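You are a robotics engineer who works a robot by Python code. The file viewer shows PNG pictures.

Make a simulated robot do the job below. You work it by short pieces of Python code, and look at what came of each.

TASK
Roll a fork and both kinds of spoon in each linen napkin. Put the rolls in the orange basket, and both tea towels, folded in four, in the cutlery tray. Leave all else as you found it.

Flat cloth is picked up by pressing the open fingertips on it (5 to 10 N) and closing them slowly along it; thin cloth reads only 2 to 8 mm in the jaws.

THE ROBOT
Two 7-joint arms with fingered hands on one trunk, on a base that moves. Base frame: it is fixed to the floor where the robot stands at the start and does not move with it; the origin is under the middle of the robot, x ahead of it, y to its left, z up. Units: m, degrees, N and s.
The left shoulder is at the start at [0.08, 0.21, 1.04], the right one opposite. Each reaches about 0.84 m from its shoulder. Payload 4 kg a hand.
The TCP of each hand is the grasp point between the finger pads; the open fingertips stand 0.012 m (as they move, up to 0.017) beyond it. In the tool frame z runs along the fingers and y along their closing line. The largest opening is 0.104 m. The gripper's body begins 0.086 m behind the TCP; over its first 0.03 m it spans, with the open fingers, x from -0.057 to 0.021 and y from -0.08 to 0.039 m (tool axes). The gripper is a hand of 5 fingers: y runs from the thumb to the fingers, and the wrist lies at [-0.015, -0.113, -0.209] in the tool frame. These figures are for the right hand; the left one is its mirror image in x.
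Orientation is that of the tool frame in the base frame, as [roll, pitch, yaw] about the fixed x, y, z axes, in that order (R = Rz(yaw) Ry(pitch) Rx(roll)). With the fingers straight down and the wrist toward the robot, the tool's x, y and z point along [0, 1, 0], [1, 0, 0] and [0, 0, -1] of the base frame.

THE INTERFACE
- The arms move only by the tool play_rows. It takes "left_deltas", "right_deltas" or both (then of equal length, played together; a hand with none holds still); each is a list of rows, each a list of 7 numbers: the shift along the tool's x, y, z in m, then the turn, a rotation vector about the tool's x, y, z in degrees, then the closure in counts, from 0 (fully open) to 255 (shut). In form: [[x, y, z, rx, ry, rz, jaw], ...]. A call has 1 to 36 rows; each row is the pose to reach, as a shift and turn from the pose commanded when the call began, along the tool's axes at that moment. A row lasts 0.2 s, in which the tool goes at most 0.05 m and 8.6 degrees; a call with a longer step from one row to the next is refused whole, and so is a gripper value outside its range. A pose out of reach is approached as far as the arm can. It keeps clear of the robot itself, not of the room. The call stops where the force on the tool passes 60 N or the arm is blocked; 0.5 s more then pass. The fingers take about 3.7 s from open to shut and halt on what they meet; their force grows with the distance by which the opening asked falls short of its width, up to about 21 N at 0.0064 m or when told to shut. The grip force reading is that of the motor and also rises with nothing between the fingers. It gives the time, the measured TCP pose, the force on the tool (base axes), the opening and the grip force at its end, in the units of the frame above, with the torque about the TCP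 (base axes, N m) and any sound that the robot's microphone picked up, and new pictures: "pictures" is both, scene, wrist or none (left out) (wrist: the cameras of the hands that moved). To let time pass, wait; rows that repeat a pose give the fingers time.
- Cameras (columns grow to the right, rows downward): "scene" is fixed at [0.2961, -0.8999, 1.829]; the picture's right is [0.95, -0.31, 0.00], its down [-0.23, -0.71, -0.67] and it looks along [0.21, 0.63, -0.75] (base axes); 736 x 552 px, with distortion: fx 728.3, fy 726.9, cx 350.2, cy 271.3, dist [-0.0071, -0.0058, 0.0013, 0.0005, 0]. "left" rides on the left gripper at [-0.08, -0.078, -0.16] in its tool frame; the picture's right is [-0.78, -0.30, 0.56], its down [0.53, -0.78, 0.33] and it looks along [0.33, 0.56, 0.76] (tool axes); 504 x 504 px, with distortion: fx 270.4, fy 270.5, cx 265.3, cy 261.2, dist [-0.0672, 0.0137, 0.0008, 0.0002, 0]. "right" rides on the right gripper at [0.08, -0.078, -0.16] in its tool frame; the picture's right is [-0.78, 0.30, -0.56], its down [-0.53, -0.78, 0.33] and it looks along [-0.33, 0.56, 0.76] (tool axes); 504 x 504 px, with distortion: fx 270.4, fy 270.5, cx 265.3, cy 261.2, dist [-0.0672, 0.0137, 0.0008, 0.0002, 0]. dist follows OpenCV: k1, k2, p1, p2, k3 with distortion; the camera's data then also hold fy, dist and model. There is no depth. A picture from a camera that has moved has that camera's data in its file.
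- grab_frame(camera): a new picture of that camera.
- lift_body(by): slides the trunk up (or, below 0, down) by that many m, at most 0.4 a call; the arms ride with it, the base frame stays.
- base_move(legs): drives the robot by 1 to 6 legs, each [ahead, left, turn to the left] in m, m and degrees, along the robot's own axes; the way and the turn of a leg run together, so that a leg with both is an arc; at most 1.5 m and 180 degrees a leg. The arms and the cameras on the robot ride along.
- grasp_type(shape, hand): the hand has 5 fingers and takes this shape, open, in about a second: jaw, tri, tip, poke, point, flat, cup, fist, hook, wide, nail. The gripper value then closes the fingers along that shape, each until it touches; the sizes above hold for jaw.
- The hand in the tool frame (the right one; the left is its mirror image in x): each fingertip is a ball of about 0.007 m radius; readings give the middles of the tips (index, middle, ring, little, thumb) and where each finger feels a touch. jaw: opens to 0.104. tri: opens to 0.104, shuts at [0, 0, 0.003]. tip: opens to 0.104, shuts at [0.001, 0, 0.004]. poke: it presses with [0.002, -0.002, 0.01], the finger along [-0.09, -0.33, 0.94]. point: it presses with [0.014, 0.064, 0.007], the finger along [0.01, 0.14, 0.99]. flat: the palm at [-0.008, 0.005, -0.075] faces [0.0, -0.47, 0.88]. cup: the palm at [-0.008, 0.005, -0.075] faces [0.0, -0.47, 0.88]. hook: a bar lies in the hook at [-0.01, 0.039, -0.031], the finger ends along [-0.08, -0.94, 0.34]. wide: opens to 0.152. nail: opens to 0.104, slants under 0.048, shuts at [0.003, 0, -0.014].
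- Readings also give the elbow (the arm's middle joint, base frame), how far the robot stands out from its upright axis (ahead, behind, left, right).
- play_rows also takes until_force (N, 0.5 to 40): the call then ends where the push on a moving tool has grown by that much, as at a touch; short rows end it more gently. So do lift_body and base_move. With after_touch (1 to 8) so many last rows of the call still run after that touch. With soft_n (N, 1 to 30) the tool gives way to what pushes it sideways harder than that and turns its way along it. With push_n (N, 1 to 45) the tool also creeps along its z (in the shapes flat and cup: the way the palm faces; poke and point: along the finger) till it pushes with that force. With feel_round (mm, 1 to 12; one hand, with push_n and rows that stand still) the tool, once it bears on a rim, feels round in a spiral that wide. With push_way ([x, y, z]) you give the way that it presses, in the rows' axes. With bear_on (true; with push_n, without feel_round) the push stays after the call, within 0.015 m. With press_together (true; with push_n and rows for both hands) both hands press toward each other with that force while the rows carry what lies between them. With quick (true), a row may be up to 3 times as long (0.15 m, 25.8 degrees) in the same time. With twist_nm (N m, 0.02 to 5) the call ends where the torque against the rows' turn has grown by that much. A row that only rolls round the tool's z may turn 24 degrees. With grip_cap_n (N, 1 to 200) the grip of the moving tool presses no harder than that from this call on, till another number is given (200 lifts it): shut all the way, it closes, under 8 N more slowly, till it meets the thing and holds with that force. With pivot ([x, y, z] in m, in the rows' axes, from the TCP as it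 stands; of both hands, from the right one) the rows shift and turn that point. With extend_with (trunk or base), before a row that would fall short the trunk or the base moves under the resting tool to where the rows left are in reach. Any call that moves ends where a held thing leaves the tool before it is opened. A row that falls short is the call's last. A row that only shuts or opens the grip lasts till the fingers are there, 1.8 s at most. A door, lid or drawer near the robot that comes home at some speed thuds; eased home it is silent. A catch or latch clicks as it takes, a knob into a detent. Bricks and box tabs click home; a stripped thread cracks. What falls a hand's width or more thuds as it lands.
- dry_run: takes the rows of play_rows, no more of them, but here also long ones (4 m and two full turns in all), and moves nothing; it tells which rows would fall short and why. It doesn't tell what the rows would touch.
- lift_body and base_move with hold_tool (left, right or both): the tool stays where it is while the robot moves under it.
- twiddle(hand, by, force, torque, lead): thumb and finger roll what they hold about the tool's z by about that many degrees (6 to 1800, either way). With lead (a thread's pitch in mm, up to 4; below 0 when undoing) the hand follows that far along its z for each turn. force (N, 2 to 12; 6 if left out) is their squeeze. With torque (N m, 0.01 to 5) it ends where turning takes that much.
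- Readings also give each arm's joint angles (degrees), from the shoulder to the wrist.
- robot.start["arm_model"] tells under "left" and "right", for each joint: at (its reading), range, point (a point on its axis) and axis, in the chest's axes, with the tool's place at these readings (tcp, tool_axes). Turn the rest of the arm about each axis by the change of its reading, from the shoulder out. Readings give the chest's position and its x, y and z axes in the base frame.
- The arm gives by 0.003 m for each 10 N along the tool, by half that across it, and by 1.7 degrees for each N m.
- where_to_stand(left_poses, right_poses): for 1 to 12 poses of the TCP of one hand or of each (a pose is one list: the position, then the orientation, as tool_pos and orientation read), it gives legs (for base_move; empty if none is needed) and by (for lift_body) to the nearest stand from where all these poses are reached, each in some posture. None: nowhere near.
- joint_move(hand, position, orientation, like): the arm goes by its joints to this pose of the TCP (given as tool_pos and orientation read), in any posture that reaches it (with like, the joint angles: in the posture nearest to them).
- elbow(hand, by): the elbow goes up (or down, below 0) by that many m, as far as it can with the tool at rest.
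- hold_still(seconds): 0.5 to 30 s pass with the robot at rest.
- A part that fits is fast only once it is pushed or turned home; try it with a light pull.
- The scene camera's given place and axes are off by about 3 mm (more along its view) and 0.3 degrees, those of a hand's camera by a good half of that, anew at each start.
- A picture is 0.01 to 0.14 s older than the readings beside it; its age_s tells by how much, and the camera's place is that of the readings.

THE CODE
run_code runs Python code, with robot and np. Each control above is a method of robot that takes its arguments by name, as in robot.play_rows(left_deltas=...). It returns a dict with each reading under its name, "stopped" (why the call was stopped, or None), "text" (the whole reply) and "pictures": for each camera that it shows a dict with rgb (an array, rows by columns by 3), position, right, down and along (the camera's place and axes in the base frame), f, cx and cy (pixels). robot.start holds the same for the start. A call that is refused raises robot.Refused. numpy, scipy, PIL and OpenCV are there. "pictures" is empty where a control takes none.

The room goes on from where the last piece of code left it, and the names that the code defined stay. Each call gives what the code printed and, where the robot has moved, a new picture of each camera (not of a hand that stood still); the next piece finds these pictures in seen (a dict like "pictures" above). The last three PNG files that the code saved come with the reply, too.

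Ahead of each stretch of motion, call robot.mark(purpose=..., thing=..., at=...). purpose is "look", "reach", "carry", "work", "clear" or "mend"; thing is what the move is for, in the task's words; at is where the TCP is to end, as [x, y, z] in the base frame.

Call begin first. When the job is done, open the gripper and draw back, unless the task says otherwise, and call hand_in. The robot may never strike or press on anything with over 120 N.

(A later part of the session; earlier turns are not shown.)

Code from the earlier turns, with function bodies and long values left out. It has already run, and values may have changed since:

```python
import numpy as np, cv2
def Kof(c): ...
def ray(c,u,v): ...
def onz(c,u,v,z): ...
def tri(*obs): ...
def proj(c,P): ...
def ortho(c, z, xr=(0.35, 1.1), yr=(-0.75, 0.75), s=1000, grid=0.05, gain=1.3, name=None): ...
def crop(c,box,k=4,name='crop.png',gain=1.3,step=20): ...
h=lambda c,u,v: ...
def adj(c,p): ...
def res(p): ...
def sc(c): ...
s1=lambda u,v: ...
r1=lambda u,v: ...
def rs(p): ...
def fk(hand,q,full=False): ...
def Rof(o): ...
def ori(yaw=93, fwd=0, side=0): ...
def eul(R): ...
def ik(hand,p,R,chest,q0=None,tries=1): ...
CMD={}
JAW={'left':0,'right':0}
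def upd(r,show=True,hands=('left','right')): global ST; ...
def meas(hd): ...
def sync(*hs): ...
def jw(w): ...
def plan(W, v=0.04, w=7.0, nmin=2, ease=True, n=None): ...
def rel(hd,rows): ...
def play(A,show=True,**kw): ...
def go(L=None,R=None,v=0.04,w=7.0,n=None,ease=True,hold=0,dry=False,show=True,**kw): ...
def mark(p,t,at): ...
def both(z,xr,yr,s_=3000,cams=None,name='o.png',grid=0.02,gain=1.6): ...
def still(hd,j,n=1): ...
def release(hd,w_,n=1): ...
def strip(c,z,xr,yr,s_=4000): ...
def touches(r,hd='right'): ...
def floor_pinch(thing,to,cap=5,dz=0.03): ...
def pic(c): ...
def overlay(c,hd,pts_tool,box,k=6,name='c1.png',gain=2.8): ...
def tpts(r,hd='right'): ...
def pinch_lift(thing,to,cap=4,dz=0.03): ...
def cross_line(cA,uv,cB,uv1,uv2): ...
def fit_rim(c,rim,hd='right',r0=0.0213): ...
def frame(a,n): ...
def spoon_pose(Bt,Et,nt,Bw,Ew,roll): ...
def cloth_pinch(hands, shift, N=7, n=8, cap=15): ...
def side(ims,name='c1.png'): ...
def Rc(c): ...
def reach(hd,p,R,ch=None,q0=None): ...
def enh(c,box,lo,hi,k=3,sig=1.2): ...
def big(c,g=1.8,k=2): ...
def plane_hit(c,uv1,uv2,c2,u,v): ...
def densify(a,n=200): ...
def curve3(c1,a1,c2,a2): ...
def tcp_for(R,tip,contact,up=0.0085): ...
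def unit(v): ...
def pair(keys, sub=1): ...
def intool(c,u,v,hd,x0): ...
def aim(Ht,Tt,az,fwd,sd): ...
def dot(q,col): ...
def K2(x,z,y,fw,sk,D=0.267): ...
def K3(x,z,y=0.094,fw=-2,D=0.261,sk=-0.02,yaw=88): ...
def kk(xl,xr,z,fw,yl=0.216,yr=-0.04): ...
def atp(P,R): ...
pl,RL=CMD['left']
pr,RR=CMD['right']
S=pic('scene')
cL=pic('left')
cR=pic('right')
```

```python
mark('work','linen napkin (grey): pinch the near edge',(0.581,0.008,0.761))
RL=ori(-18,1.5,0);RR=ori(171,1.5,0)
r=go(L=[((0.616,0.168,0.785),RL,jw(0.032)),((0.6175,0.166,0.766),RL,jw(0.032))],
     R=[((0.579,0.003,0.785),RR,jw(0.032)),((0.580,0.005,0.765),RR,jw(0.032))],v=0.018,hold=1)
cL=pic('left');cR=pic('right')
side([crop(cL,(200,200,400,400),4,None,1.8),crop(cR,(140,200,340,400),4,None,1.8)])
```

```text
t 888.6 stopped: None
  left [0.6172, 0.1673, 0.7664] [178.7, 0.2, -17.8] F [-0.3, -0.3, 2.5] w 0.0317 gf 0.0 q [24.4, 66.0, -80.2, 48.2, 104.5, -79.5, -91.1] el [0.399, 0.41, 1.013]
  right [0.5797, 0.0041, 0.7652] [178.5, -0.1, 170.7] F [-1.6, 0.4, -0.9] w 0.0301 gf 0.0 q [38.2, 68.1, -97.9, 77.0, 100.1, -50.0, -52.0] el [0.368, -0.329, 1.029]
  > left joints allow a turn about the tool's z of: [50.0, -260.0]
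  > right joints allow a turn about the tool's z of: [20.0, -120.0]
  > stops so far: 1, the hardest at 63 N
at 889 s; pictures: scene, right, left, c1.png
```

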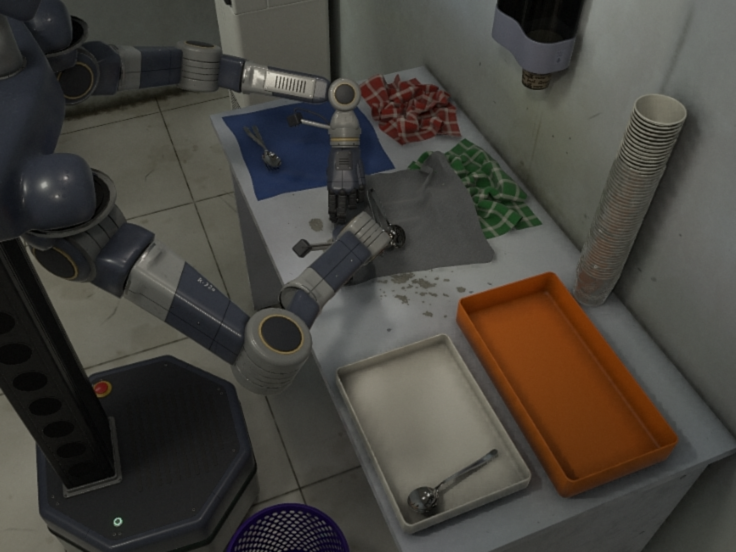

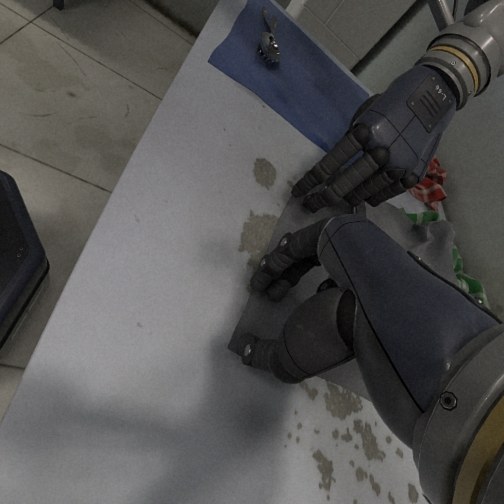

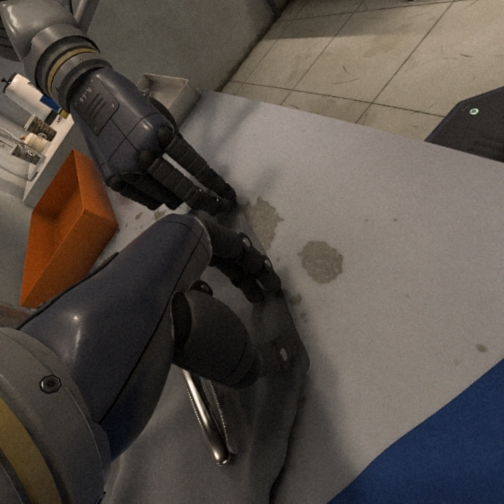

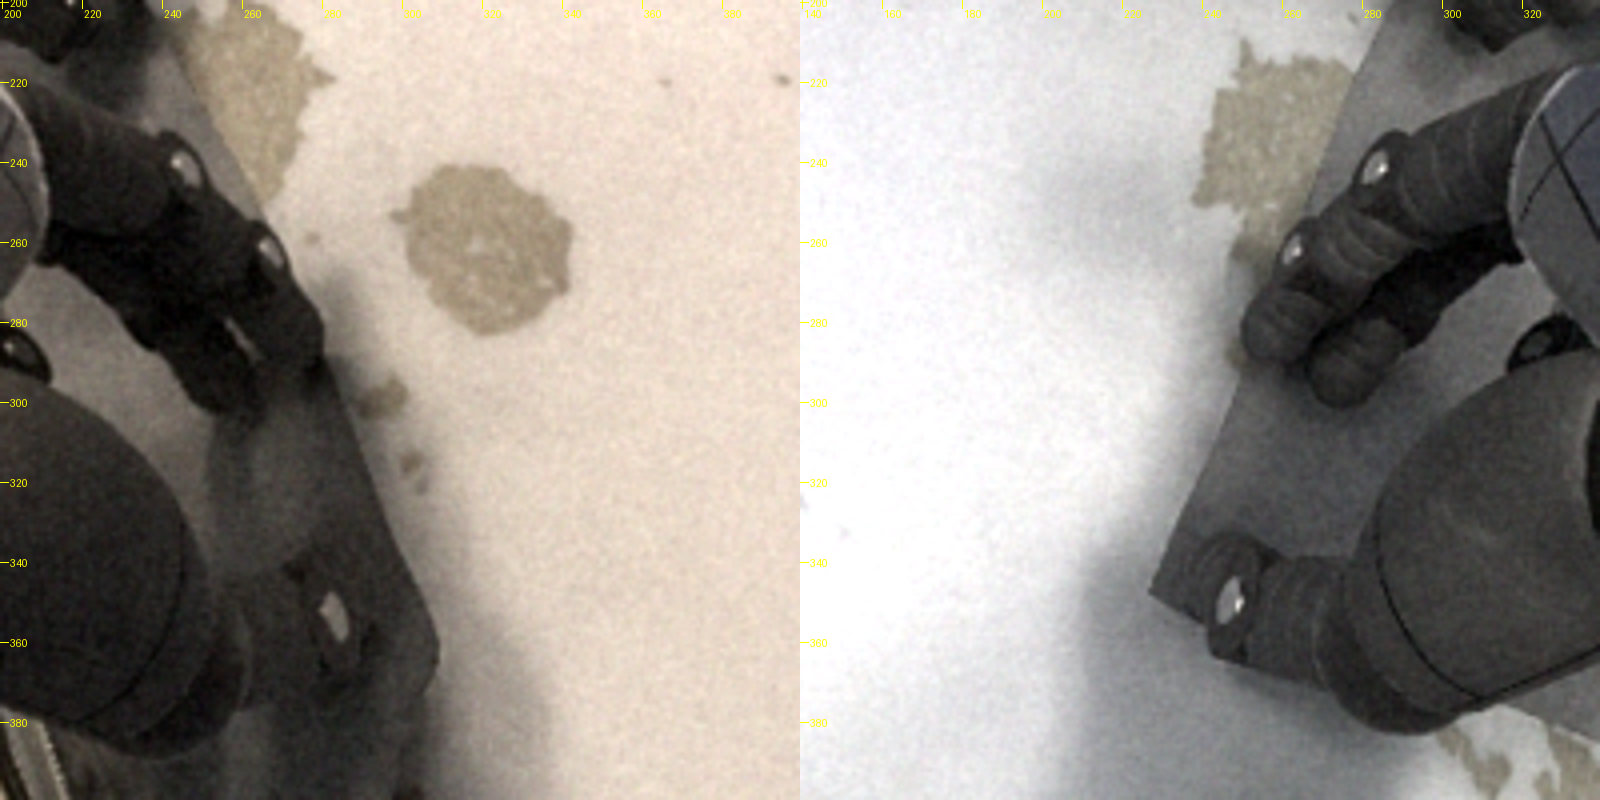

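```python
r=cloth_pinch(('left','right'),{'left':(-0.002,-0.006,0),'right':(0.001,0.006,0)},N=9,n=10,cap=18)
if min(r['left_opening'] if 'left_opening' in r else 1,1)>0:
    pass
print([k for k in r if 'left' in k])
```

```text
t 889.7 stopped: None
  left [0.6175, 0.1676, 0.7624] [178.8, 0.0, -17.8] F [-0.5, 0.9, 8.8] w 0.0319 gf 0.1 q [24.0, 65.6, -80.0, 47.2, 104.2, -79.3, -91.9] el [0.4, 0.408, 1.011]
  right [0.58, 0.0045, 0.7626] [178.8, 0.0, 170.6] F [-1.9, -0.8, 8.5] w 0.0312 gf 0.0 q [37.8, 67.8, -97.9, 76.3, 99.8, -50.0, -52.1] el [0.369, -0.327, 1.027]
  > left_mean force: [-0.31, 0.18, 3.68]
  > left_touch: [-, -, -, -, [-0.0044, -0.0276, 0.0121]]
  > right_mean force: [-1.91, -0.86, 7.07]
  > right_touch: [-, -, -, -, [0.0043, -0.0269, 0.0121]]
  > left joints allow a turn about the tool's z of: [50.0, -250.0]
  > right joints allow a turn about the tool's z of: [20.0, -120.0]
  > stops so far: 1, the hardest at 63 N
t 891.1 stopped: stopped in row 2 (right hand): the held thing left the tool; the commanded pose is now the measured one
  left [0.6176, 0.1652, 0.7612] [178.3, 0.1, -17.8] F [-0.9, 0.1, 1.1] w 0.018 gf 4.6 q [23.8, 65.4, -79.7, 47.1, 104.3, -79.4, -91.9] el [0.4, 0.407, 1.01]
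  right [0.5805, 0.0091, 0.7627] [178.0, -0.1, 170.5] F [-0.2, 0.6, 5.4] w 0.0227 gf 0.0 q [37.7, 67.3, -97.5, 76.4, 99.8, -49.7, -52.2] el [0.368, -0.326, 1.024]
  > right_touch: [-, -, -, -, [0.0046, -0.0217, 0.0116]]
  > left joints allow a turn about the tool's z of: [50.0, -250.0]
  > right joints allow a turn about the tool's z of: [20.0, -120.0]
  > stops so far: 1, the hardest at 63 N
  > stopped in row 2 (right hand): the held thing left the tool; the commanded pose is now the measured one
left [[-0.0079, 0.0133, 0.0022], [0.0096, 0.0138, 0.0033], [0.0249, -0.006, -0.063], [0.0354, -0.0071, -0.069], [-0.0004, -0.0107, 0.0011]]
right [[0.0092, 0.0222, 0.0044], [-0.009, 0.0204, 0.0041], [-0.0254, -0.0079, -0.0559], [-0.0362, -0.0071, -0.0618], [0.0002, -0.0188, 0.0033]]
['left_tool_pos', 'left_orientation', 'left_contact_force', 'left_moment', 'left_grip_width', 'left_grip_force', 'left_shape', 'left_fingertips', 'left_joint angles', 'left_elbow', "left joints allow a turn about the tool's z of", 'trunk travel left (down, up)']
at 891 s; pictures: scene, right, left
```

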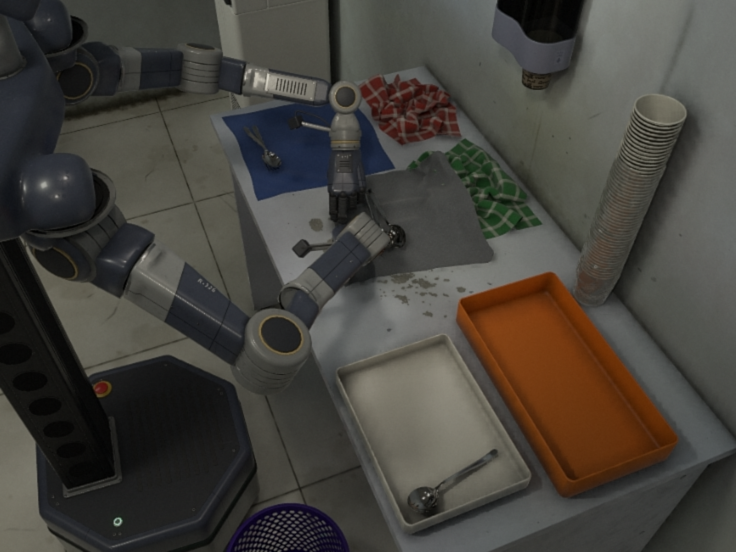

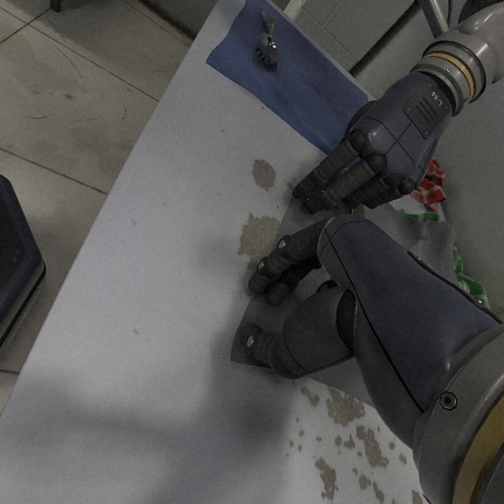

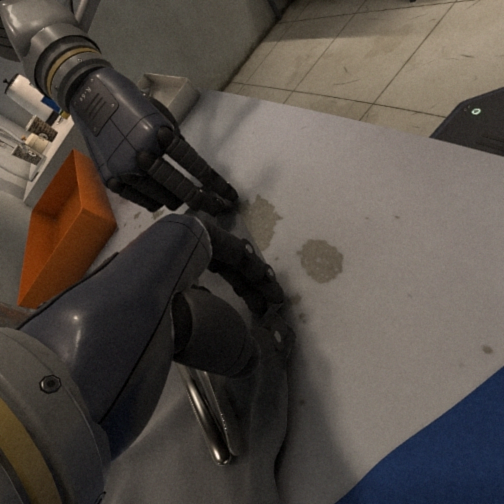

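```python
JAW['left']=int(jw(0.018));JAW['right']=int(jw(0.0225))
r=cloth_pinch(('left','right'),{'left':(-0.001,-0.004,0),'right':(0.001,0.003,0)},N=9,n=7,cap=18)
cL=pic('left');cR=pic('right')
side([crop(cL,(200,200,400,400),4,None,1.8),crop(cR,(140,200,340,400),4,None,1.8)])
```

```text
t 893.1 stopped: None
  left [0.617, 0.1632, 0.7619] [178.4, 0.0, -17.9] F [-1.6, -1.9, 9.8] w 0.0205 gf 3.5 q [23.5, 65.4, -79.6, 46.9, 104.2, -79.3, -92.0] el [0.4, 0.406, 1.01]
  right [0.5803, 0.0081, 0.7624] [178.2, 0.0, 170.5] F [-0.8, -0.3, 8.4] w 0.0233 gf 0.1 q [37.4, 67.3, -97.5, 76.1, 99.6, -49.8, -52.2] el [0.369, -0.325, 1.025]
  > left_mean force: [-1.16, -0.61, 7.91]
  > left_touch: [-, -, -, -, [-0.0039, -0.0181, 0.0114]]
  > right_mean force: [-0.75, -0.86, 7.53]
  > right_touch: [-, -, -, -, [0.0041, -0.0214, 0.0126]]
  > left joints allow a turn about the tool's z of: [50.0, -250.0]
  > right joints allow a turn about the tool's z of: [20.0, -120.0]
  > stops so far: 1, the hardest at 63 N
t 896.4 stopped: stopped in row 9 (right hand): the held thing left the tool; the commanded pose is now the measured one
  left [0.618, 0.1598, 0.7621] [178.4, 0.2, -17.9] F [-0.2, -1.0, 2.9] w 0.0046 gf 17.8 q [23.1, 65.4, -79.2, 46.9, 104.0, -79.3, -91.4] el [0.401, 0.404, 1.009]
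  right [0.5837, 0.0119, 0.7608] [177.6, 0.1, 170.5] F [0.5, -0.2, 1.9] w 0.0022 gf 18.2 q [37.1, 66.6, -96.9, 75.5, 99.6, -49.6, -52.7] el [0.369, -0.323, 1.021]
  > left_mean force: [-0.53, 0.61, 9.24]
  > right_mean force: [2.33, 0.04, 8.86]
  > left joints allow a turn about the tool's z of: [50.0, -250.0]
  > right joints allow a turn about the tool's z of: [20.0, -120.0]
  > stops so far: 1, the hardest at 63 N
  > stopped in row 9 (right hand): the held thing left the tool; the commanded pose is now the measured one
left [[-0.0085, 0.0079, 0.0033], [0.0101, 0.0072, 0.0028], [0.0266, -0.0042, -0.0646], [0.0369, -0.0054, -0.0703], [-0.0016, -0.007, 0.0023]]
right [[0.009, 0.0041, 0.0029], [-0.0095, 0.0025, 0.0015], [-0.0257, -0.0044, -0.0649], [-0.0366, -0.0056, -0.0701], [0.0005, 0.0, -0.0002]]
at 896 s; pictures: scene, right, left, c1.png
```

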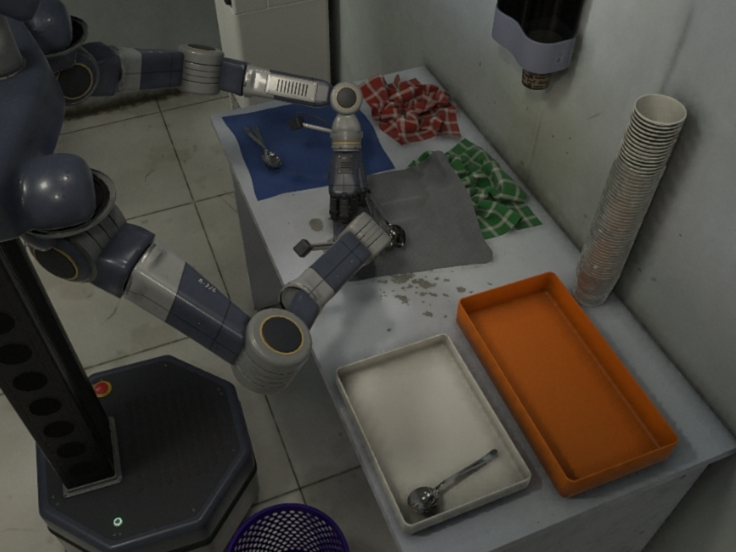

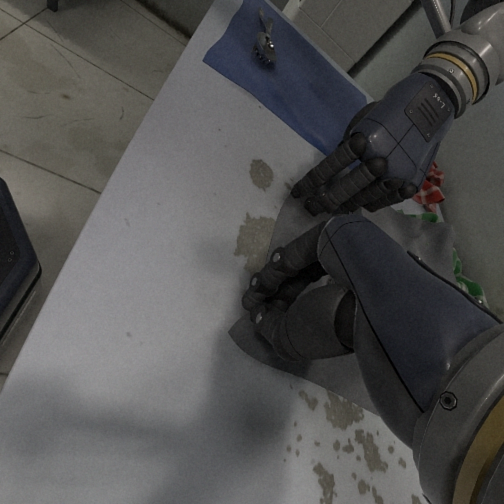

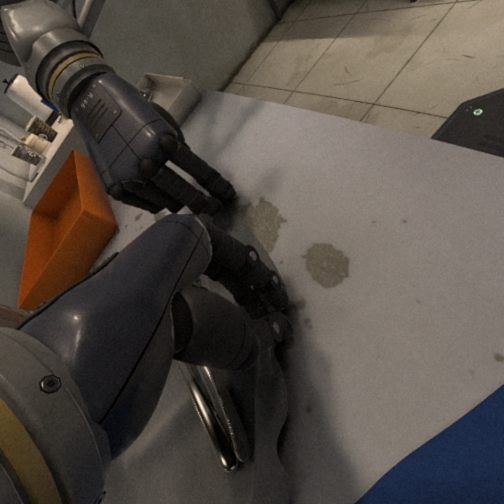

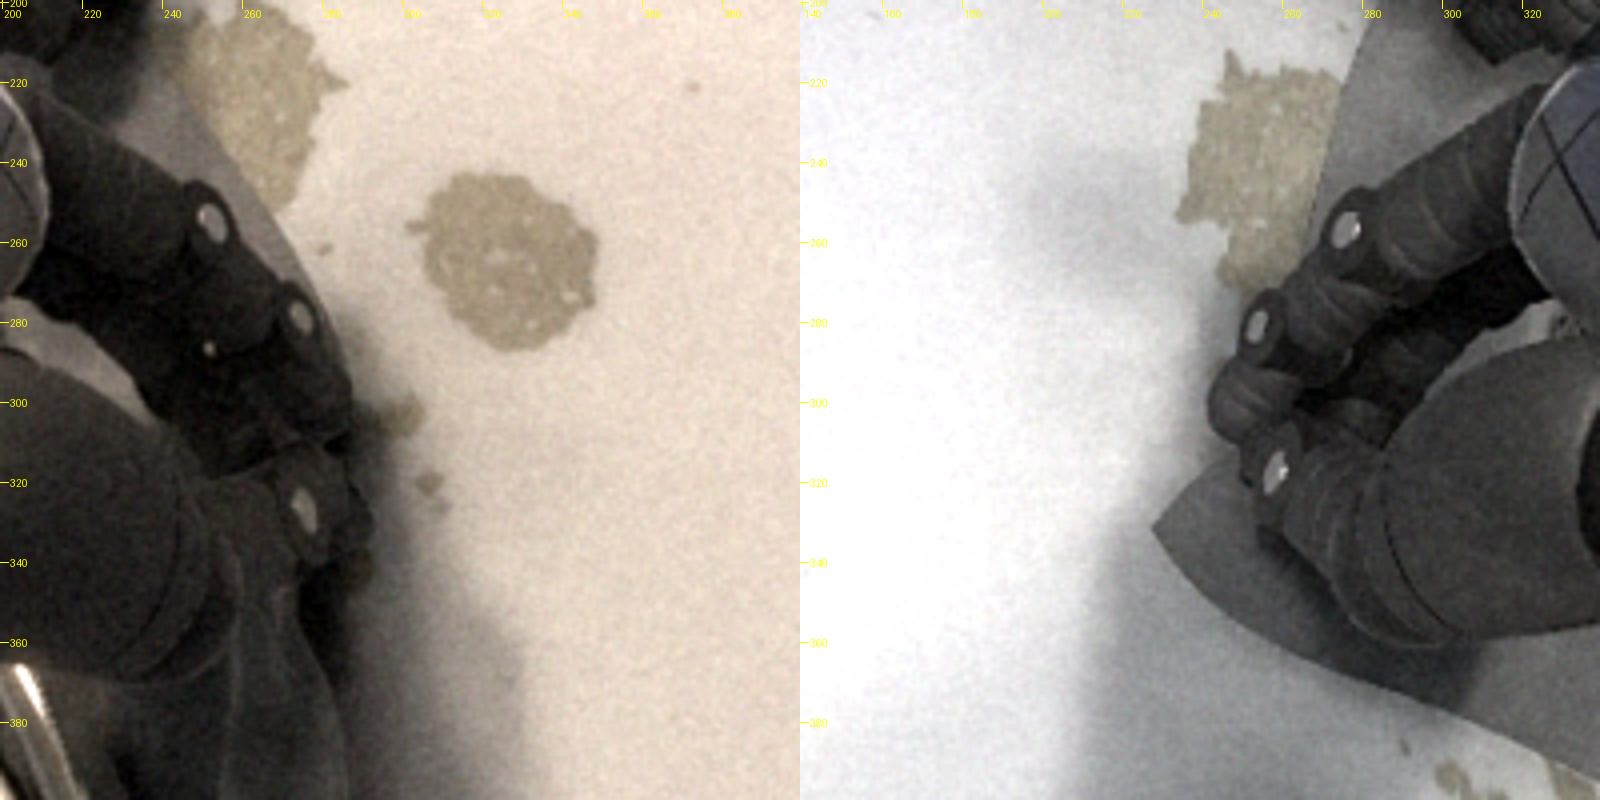

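```python
mark('work','linen napkin (grey): draw it off the towel',(0.49,0.008,0.777))
r=go(L=[((0.612,0.160,0.776),ori(-17,1.5),255),((0.585,0.159,0.779),ori(-15,1.5),255)],
     R=[((0.579,0.012,0.776),ori(171,1.5),255),((0.555,0.010,0.779),ori(172,1.5),255)],v=0.012)
cL=pic('left');cR=pic('right')
side([crop(cL,(150,150,400,480),3,None,1.8),crop(cR,(140,150,390,480),3,None,1.8)])
```

```text
t 897.3 stopped: stopped in row 3 (right hand): the held thing left the tool; the commanded pose is now the measured one
  left [0.6099, 0.1609, 0.7753] [178.5, 0.1, -16.8] F [0.1, -0.6, 0.8] w 0.004 gf 17.8 q [25.9, 65.5, -79.3, 52.4, 103.0, -79.2, -87.4] el [0.395, 0.416, 1.01]
  right [0.5772, 0.0118, 0.7749] [178.6, -0.2, 171.0] F [0.2, -0.9, -0.6] w 0.0004 gf 17.8 q [37.5, 68.5, -96.7, 78.2, 98.9, -51.0, -49.8] el [0.371, -0.327, 1.03]
  > left joints allow a turn about the tool's z of: [70.0, -250.0]
  > right joints allow a turn about the tool's z of: [200.0, -130.0]
  > stops so far: 1, the hardest at 63 N
  > stopped in row 3 (right hand): the held thing left the tool; the commanded pose is now the measured one
at 897 s; pictures: scene, right, left, c1.png
```

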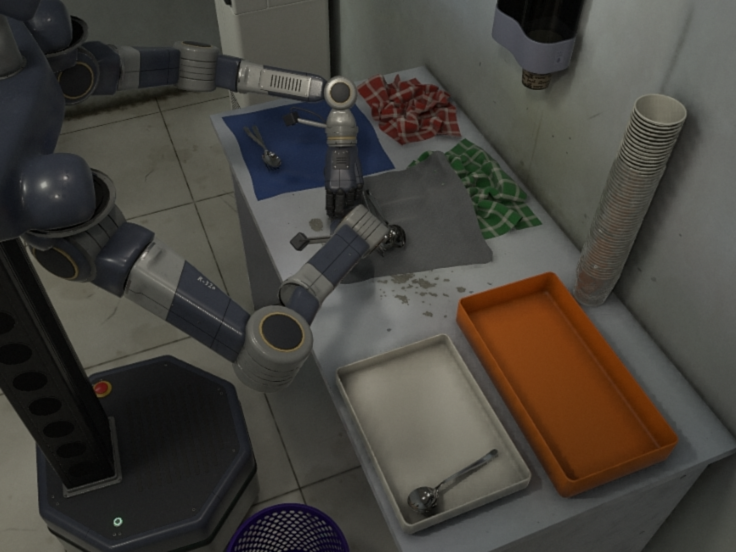

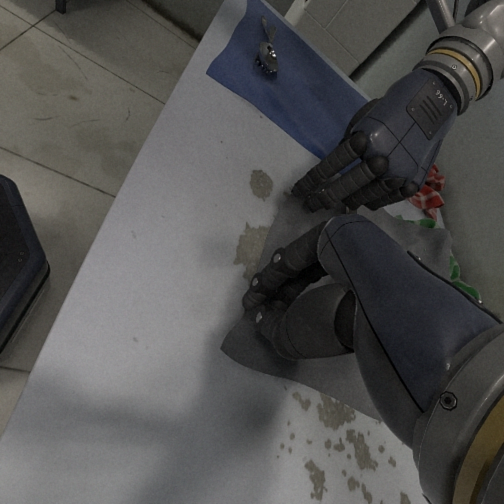

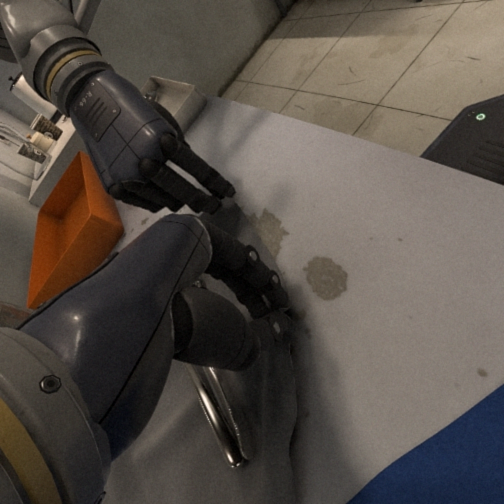

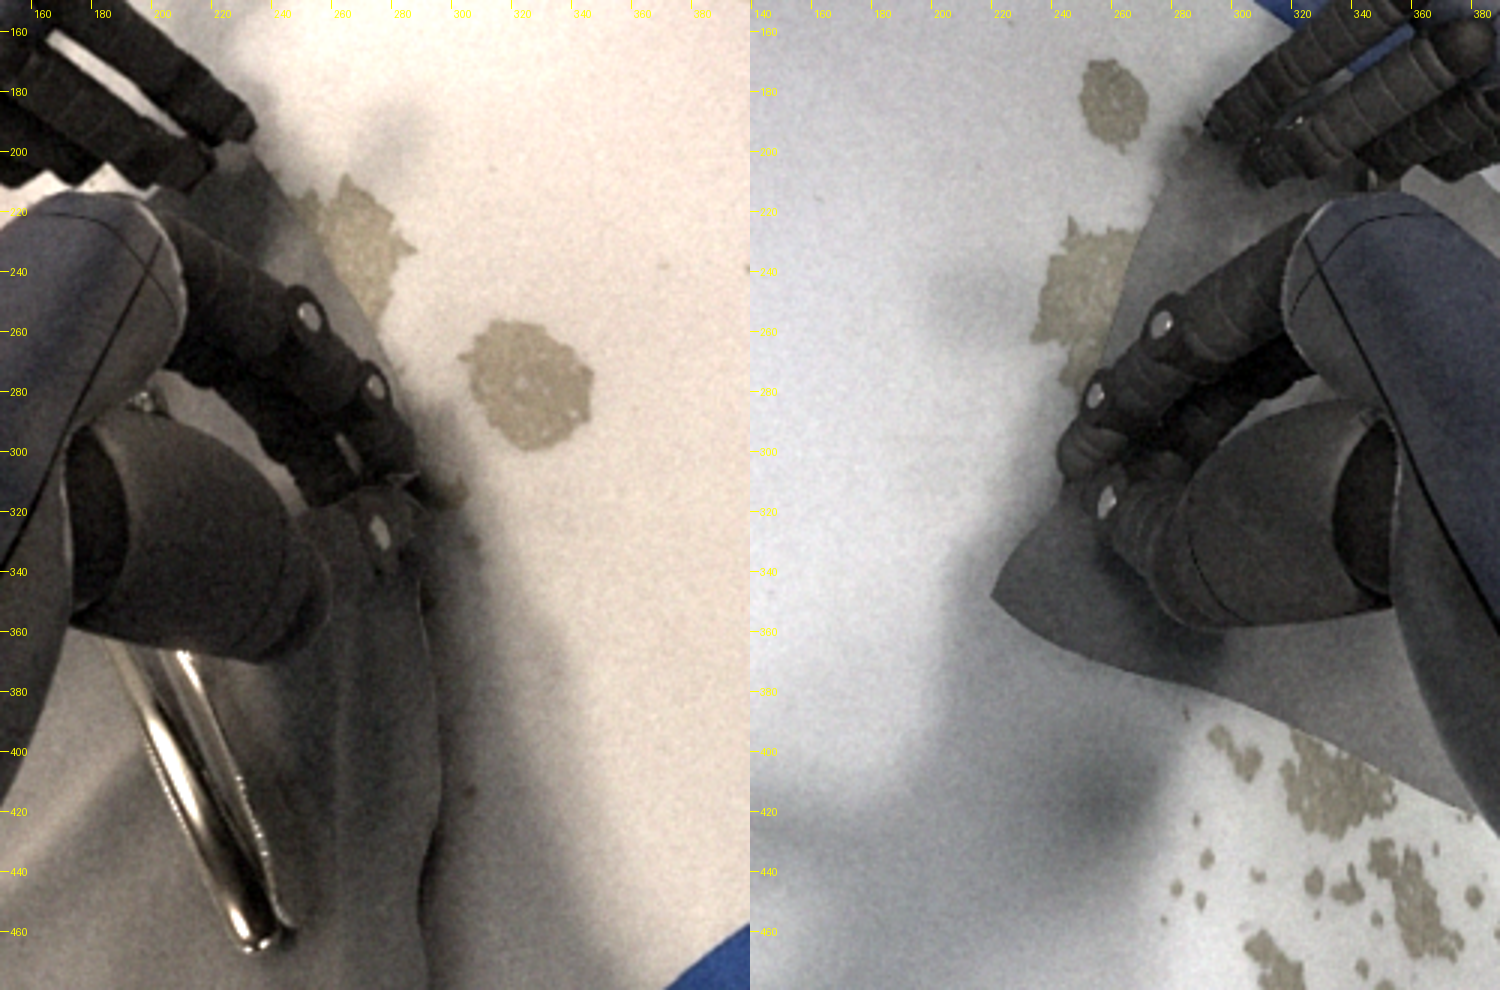

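```python
c_=onz(cR,220,348,0.753);print(c_,onz(cR,245,312,0.753),onz(cR,262,262,0.755),onz(cR,300,384,0.753))
mark('mend','linen napkin (grey): pinch the right near corner again',(0.584,0.014,0.761))
RR=ori(172,1,0)
P=np.array([0.5835,c_[1]+0.011+0.028,0])
r=go(R=[((P[0],P[1],0.779),RR,jw(0.042)),((P[0],P[1],0.765),RR,jw(0.042))],n=9,hold=1,show=False)
cR=pic('right');a=crop(cR,(140,200,340,400),4,None,1.8)
r=cloth_pinch(('right',),(0.002,0.012,0),N=10,n=11,cap=18)
cR=pic('right')
side([a,crop(cR,(140,200,340,400),4,None,1.8)])
```

```text
[ 0.56260536 -0.01506319  0.753     ] [0.57617309 0.01694836 0.753     ] [0.58147572 0.06511712 0.755     ] [ 0.63836363 -0.02390316  0.753     ]
t 900.6 stopped: None
  right [0.5844, 0.0245, 0.7626] [179.4, 0.0, 171.9] F [-0.3, -0.7, 12.1] w 0.0427 gf 0.1 q [33.6, 67.1, -95.7, 74.0, 98.0, -51.2, -51.0] el [0.38, -0.31, 1.023]
  > left_mean force: [-0.13, -0.22, 1.23]
  > right_mean force: [0.0, -0.68, 8.58]
  > right joints allow a turn about the tool's z of: [210.0, -120.0]
  > stops so far: 1, the hardest at 63 N
t 904.0 stopped: None
  right [0.5859, 0.0386, 0.762] [178.5, -0.1, 172.0] F [-0.5, 1.3, 9.9] w 0.0 gf 18.3 q [31.8, 66.4, -94.9, 73.1, 97.7, -50.5, -50.6] el [0.385, -0.302, 1.019]
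  > left_mean force: [-0.3, -2.08, 1.4]
  > right_mean force: [0.05, 0.08, 12.04]
  > right joints allow a turn about the tool's z of: [220.0, -110.0]
  > stops so far: 1, the hardest at 63 N
right [[0.0082, 0.004, 0.004], [-0.0083, -0.0004, 0.004], [-0.0253, -0.0077, -0.0592], [-0.0356, -0.0079, -0.064], [0.0008, 0.0, 0.0021]]
at 904 s; pictures: scene, right, c1.png
```

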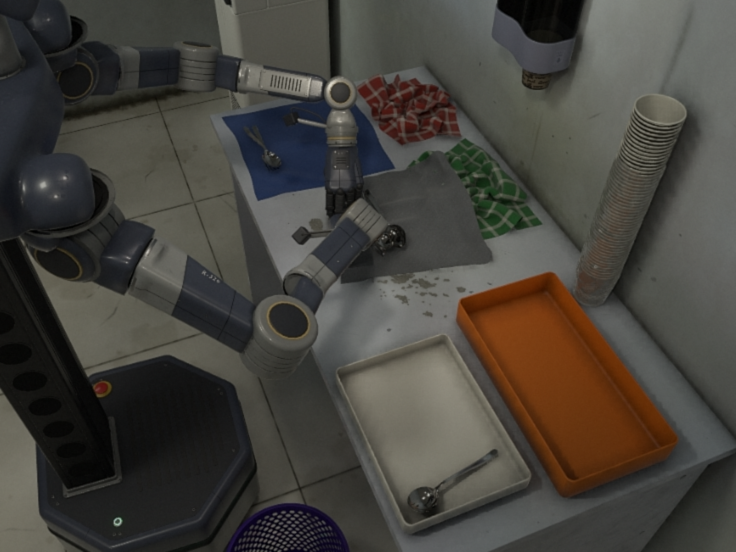

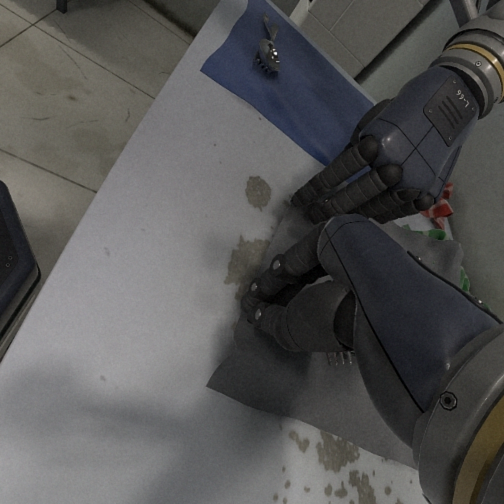

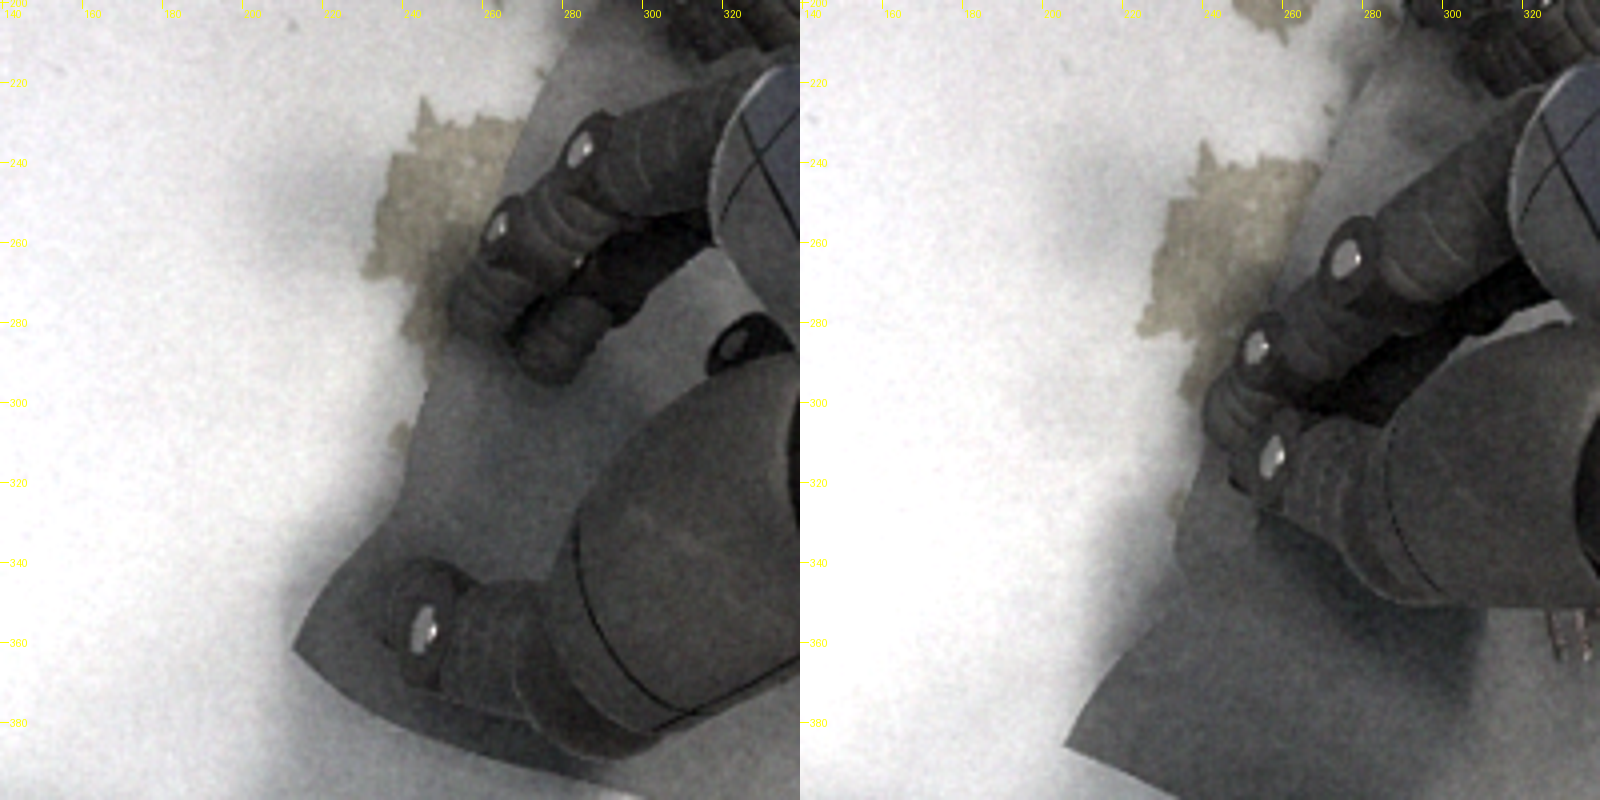

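```python
RR=ori(172,3.2,0)
p,_=CMD['right']
r=go(R=[(p+[0,-0.003,0.012],RR,jw(0.008)),((0.5835,0.021,0.777),RR,jw(0.04)),((0.5835,0.021,0.765),RR,jw(0.04))],n=12,hold=1,show=False)
r=cloth_pinch(('right',),(0.002,0.013,0),N=10,n=11,cap=18)
cR=pic('right')
crop(cR,(140,200,340,400),4,'c1.png',1.8)
```

```text
t 907.9 stopped: None
  right [0.5835, 0.0194, 0.7633] [177.9, 0.3, 172.0] F [-1.6, -0.7, 9.4] w 0.0392 gf 0.1 q [35.6, 65.3, -94.2, 74.8, 97.4, -52.0, -53.0] el [0.371, -0.316, 1.014]
  > left_mean force: [0.52, -1.11, 1.39]
  > right_mean force: [-1.6, -1.02, 10.17]
  > right_touch: [-, -, -, -, [0.0039, -0.0319, 0.0122]]
  > right joints allow a turn about the tool's z of: [210.0, -120.0]
  > stops so far: 1, the hardest at 63 N
t 910.9 stopped: None
  right [0.5858, 0.0322, 0.7598] [177.0, 0.2, 172.0] F [0.3, -3.2, 10.1] w 0.0053 gf 17.5 q [33.7, 64.2, -93.5, 73.3, 97.2, -51.1, -53.1] el [0.375, -0.307, 1.009]
  > left_mean force: [0.13, -2.09, 1.15]
  > right_mean force: [0.8, -2.97, 10.32]
  > right joints allow a turn about the tool's z of: [220.0, -120.0]
  > stops so far: 1, the hardest at 63 N
right [[0.0084, 0.0056, 0.002], [-0.0103, 0.0035, 0.0007], [-0.0252, -0.0043, -0.065], [-0.0375, -0.0061, -0.0695], [-0.0002, 0.0001, -0.0011]]
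at 911 s; pictures: scene, right, c1.png
```

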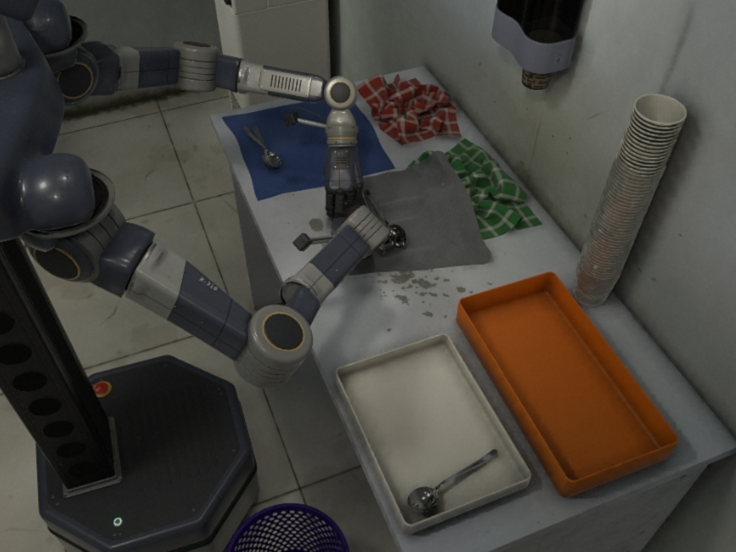

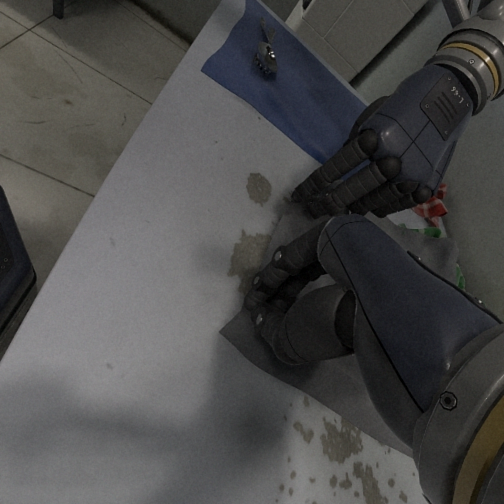

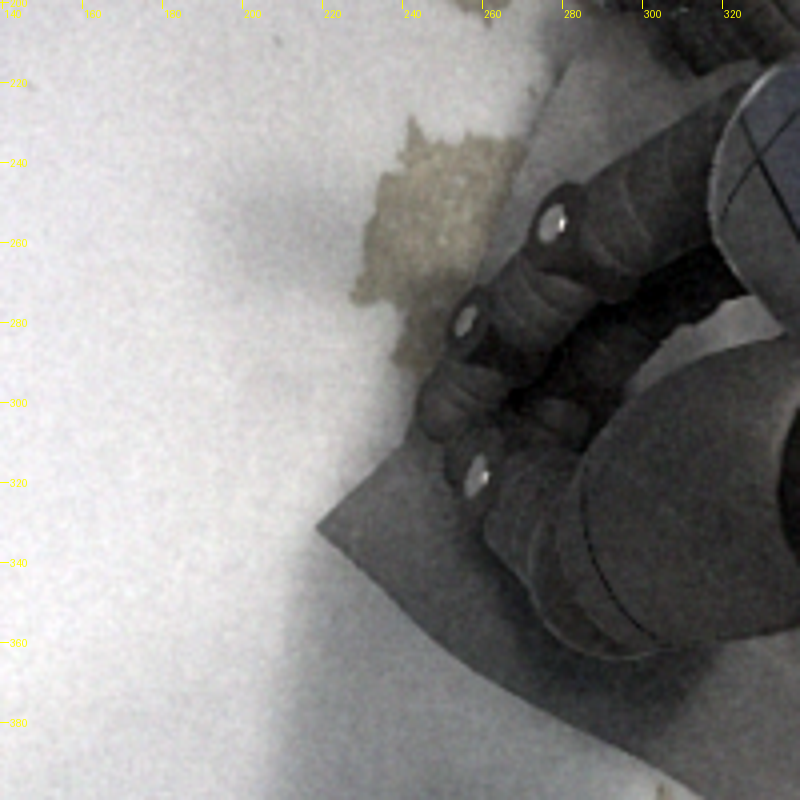

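```python
mark('work','linen napkin (grey): draw it off the towel',(0.495,0.027,0.777))
r=go(L=[((0.607,0.161,0.776),ori(-16,1.5),255),((0.517,0.158,0.778),ori(-10,1.5),255)],
     R=[((0.583,0.031,0.774),ori(172,2),255),((0.495,0.027,0.779),ori(172,2),255)],v=0.015)
S=pic('scene');cL=pic('left');cR=pic('right')
both(0.757,(0.44,0.84),(-0.08,0.32),s_=1450,cams=[S,cL,cR],name='o.png',grid=0.02,gain=1.8)
```

```text
t 911.9 stopped: stopped in row 3 (right hand): the held thing left the tool; the commanded pose is now the measured one
  left [0.6015, 0.161, 0.7762] [178.4, 0.3, -15.1] F [0.7, -0.5, 1.5] w 0.0037 gf 17.7 q [28.3, 64.6, -79.8, 56.5, 101.9, -78.0, -84.1] el [0.387, 0.425, 1.006]
  right [0.5767, 0.0298, 0.7702] [178.2, -0.2, 171.9] F [0.3, -0.7, -0.4] w 0.0 gf 2.5 q [35.0, 65.8, -94.0, 76.9, 95.7, -52.1, -49.1] el [0.374, -0.314, 1.016]
  > left joints allow a turn about the tool's z of: [90.0, -240.0]
  > right joints allow a turn about the tool's z of: [210.0, -120.0]
  > stops so far: 1, the hardest at 63 N
  > stopped in row 3 (right hand): the held thing left the tool; the commanded pose is now the measured one
at 912 s; pictures: scene, right, left, o.png
```

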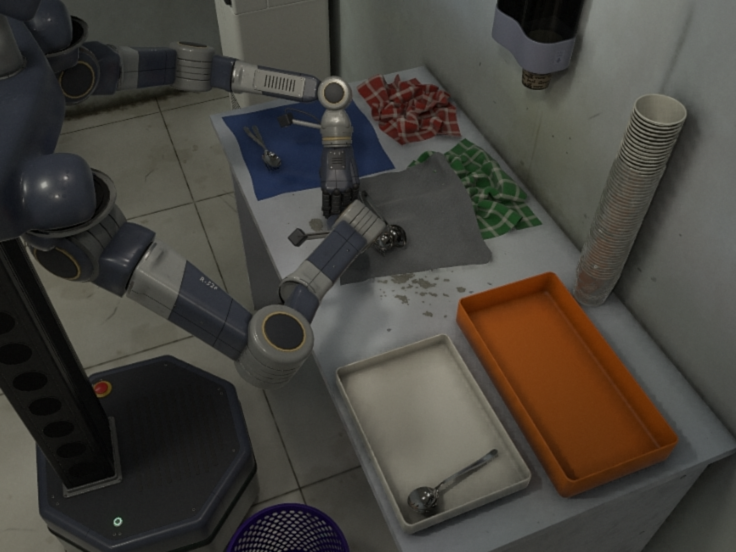

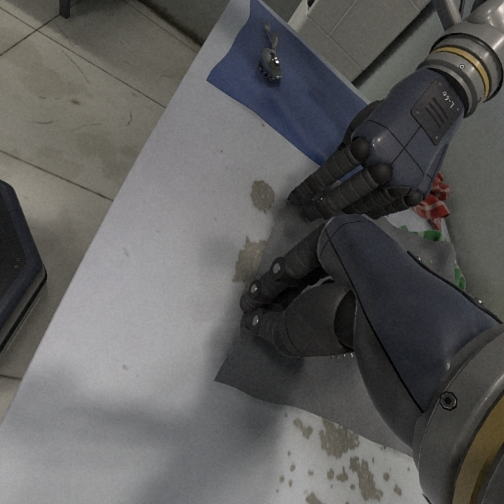

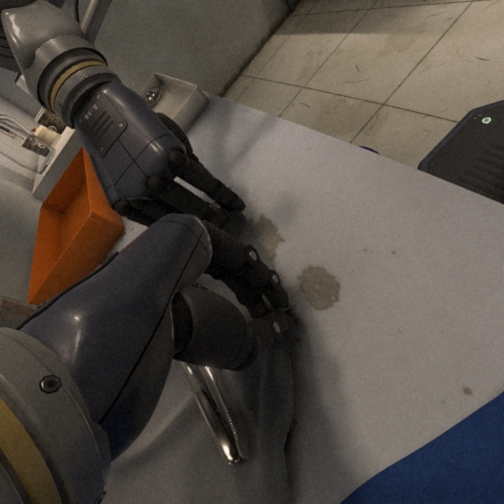

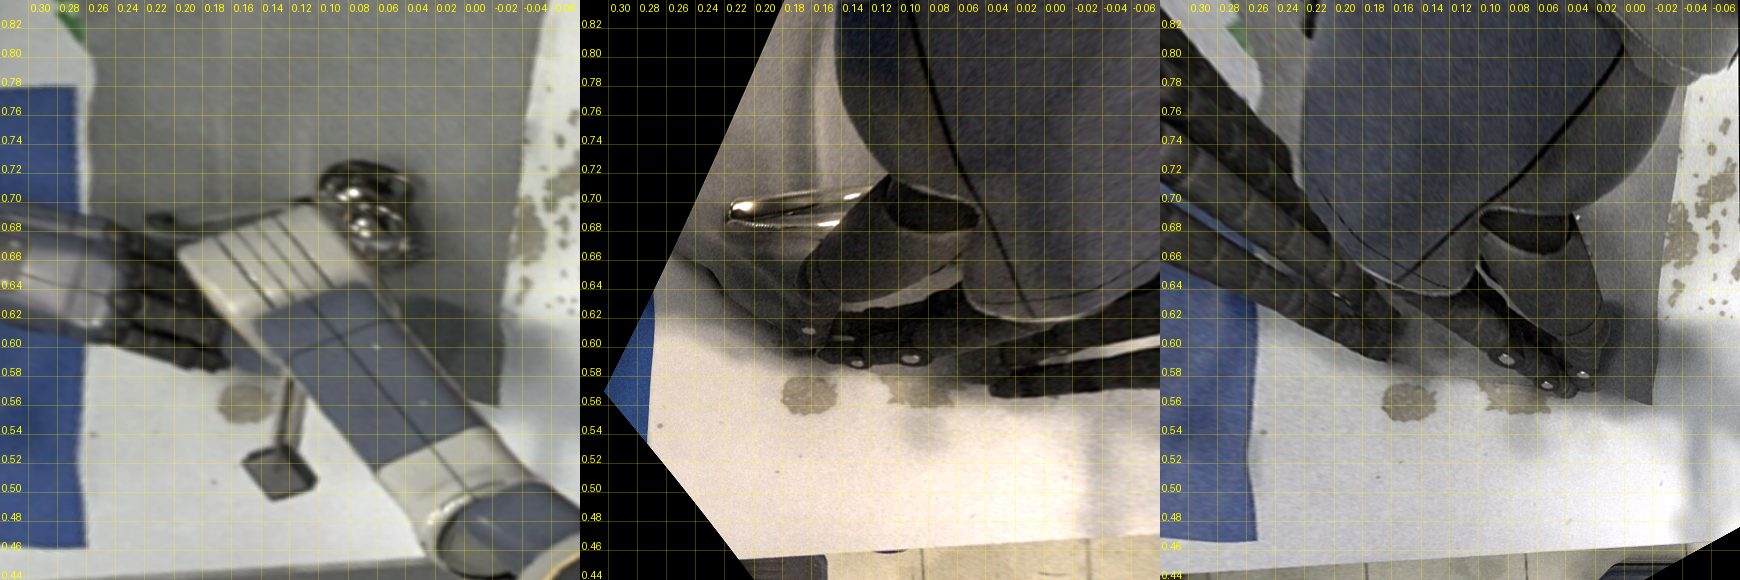

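```python
mark('mend','linen napkin (grey): pinch the right near corner again',(0.582,0.028,0.761))
sync()
RR=ori(172,2.2,0)
pl,RL=CMD['left']
r=go(R=[((0.579,0.022,0.778),RR,jw(0.02)),((0.5795,0.0205,0.778),RR,jw(0.046)),((0.5795,0.0205,0.765),RR,jw(0.046))],
     L=[(pl+[0,-0.004,0],RL,255),(pl+[0,-0.012,-0.004],RL,255),(pl+[0,-0.016,-0.006],RL,255)],n=11,hold=1,show=False)
cR=pic('right');a=crop(cR,(140,180,340,400),4,None,1.8)
r=cloth_pinch(('right',),(0.0015,0.009,0),N=10,n=12,cap=18)
cR=pic('right')
side([a,crop(cR,(140,180,340,400),4,None,1.8)])
```

```text
t 915.8 stopped: None
  right [0.5798, 0.0212, 0.763] [178.1, 0.0, 171.8] F [-0.3, -2.1, 11.1] w 0.046 gf 0.1 q [35.7, 64.4, -93.4, 75.5, 95.6, -52.7, -51.6] el [0.369, -0.3149, 1.01]
  > left_mean force: [-0.81, 0.87, 1.0]
  > right_mean force: [-0.36, -1.8, 7.6]
  > right joints allow a turn about the tool's z of: [210.0, -120.0]
  > stops so far: 1, the hardest at 63 N
t 922.0 stopped: None
  right [0.5812, 0.0308, 0.7595] [177.3, -0.1, 171.8] F [-2.3, -0.8, 10.3] w 0.007 gf 17.9 q [34.4, 63.4, -92.8, 74.4, 95.5, -52.0, -52.0] el [0.371, -0.309, 1.004]
  > left_mean force: [-0.77, 0.5, 1.69]
  > right_mean force: [-2.03, -0.84, 10.32]
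  > right joints allow a turn about the tool's z of: [210.0, -120.0]
  > stops so far: 1, the hardest at 63 N
right [[0.0074, 0.0072, 0.0023], [-0.0094, 0.004, 0.0007], [-0.0252, -0.005, -0.0651], [-0.0375, -0.0054, -0.0694], [0.0003, 0.0008, -0.0012]]
at 922 s; pictures: scene, right, left, c1.png
```

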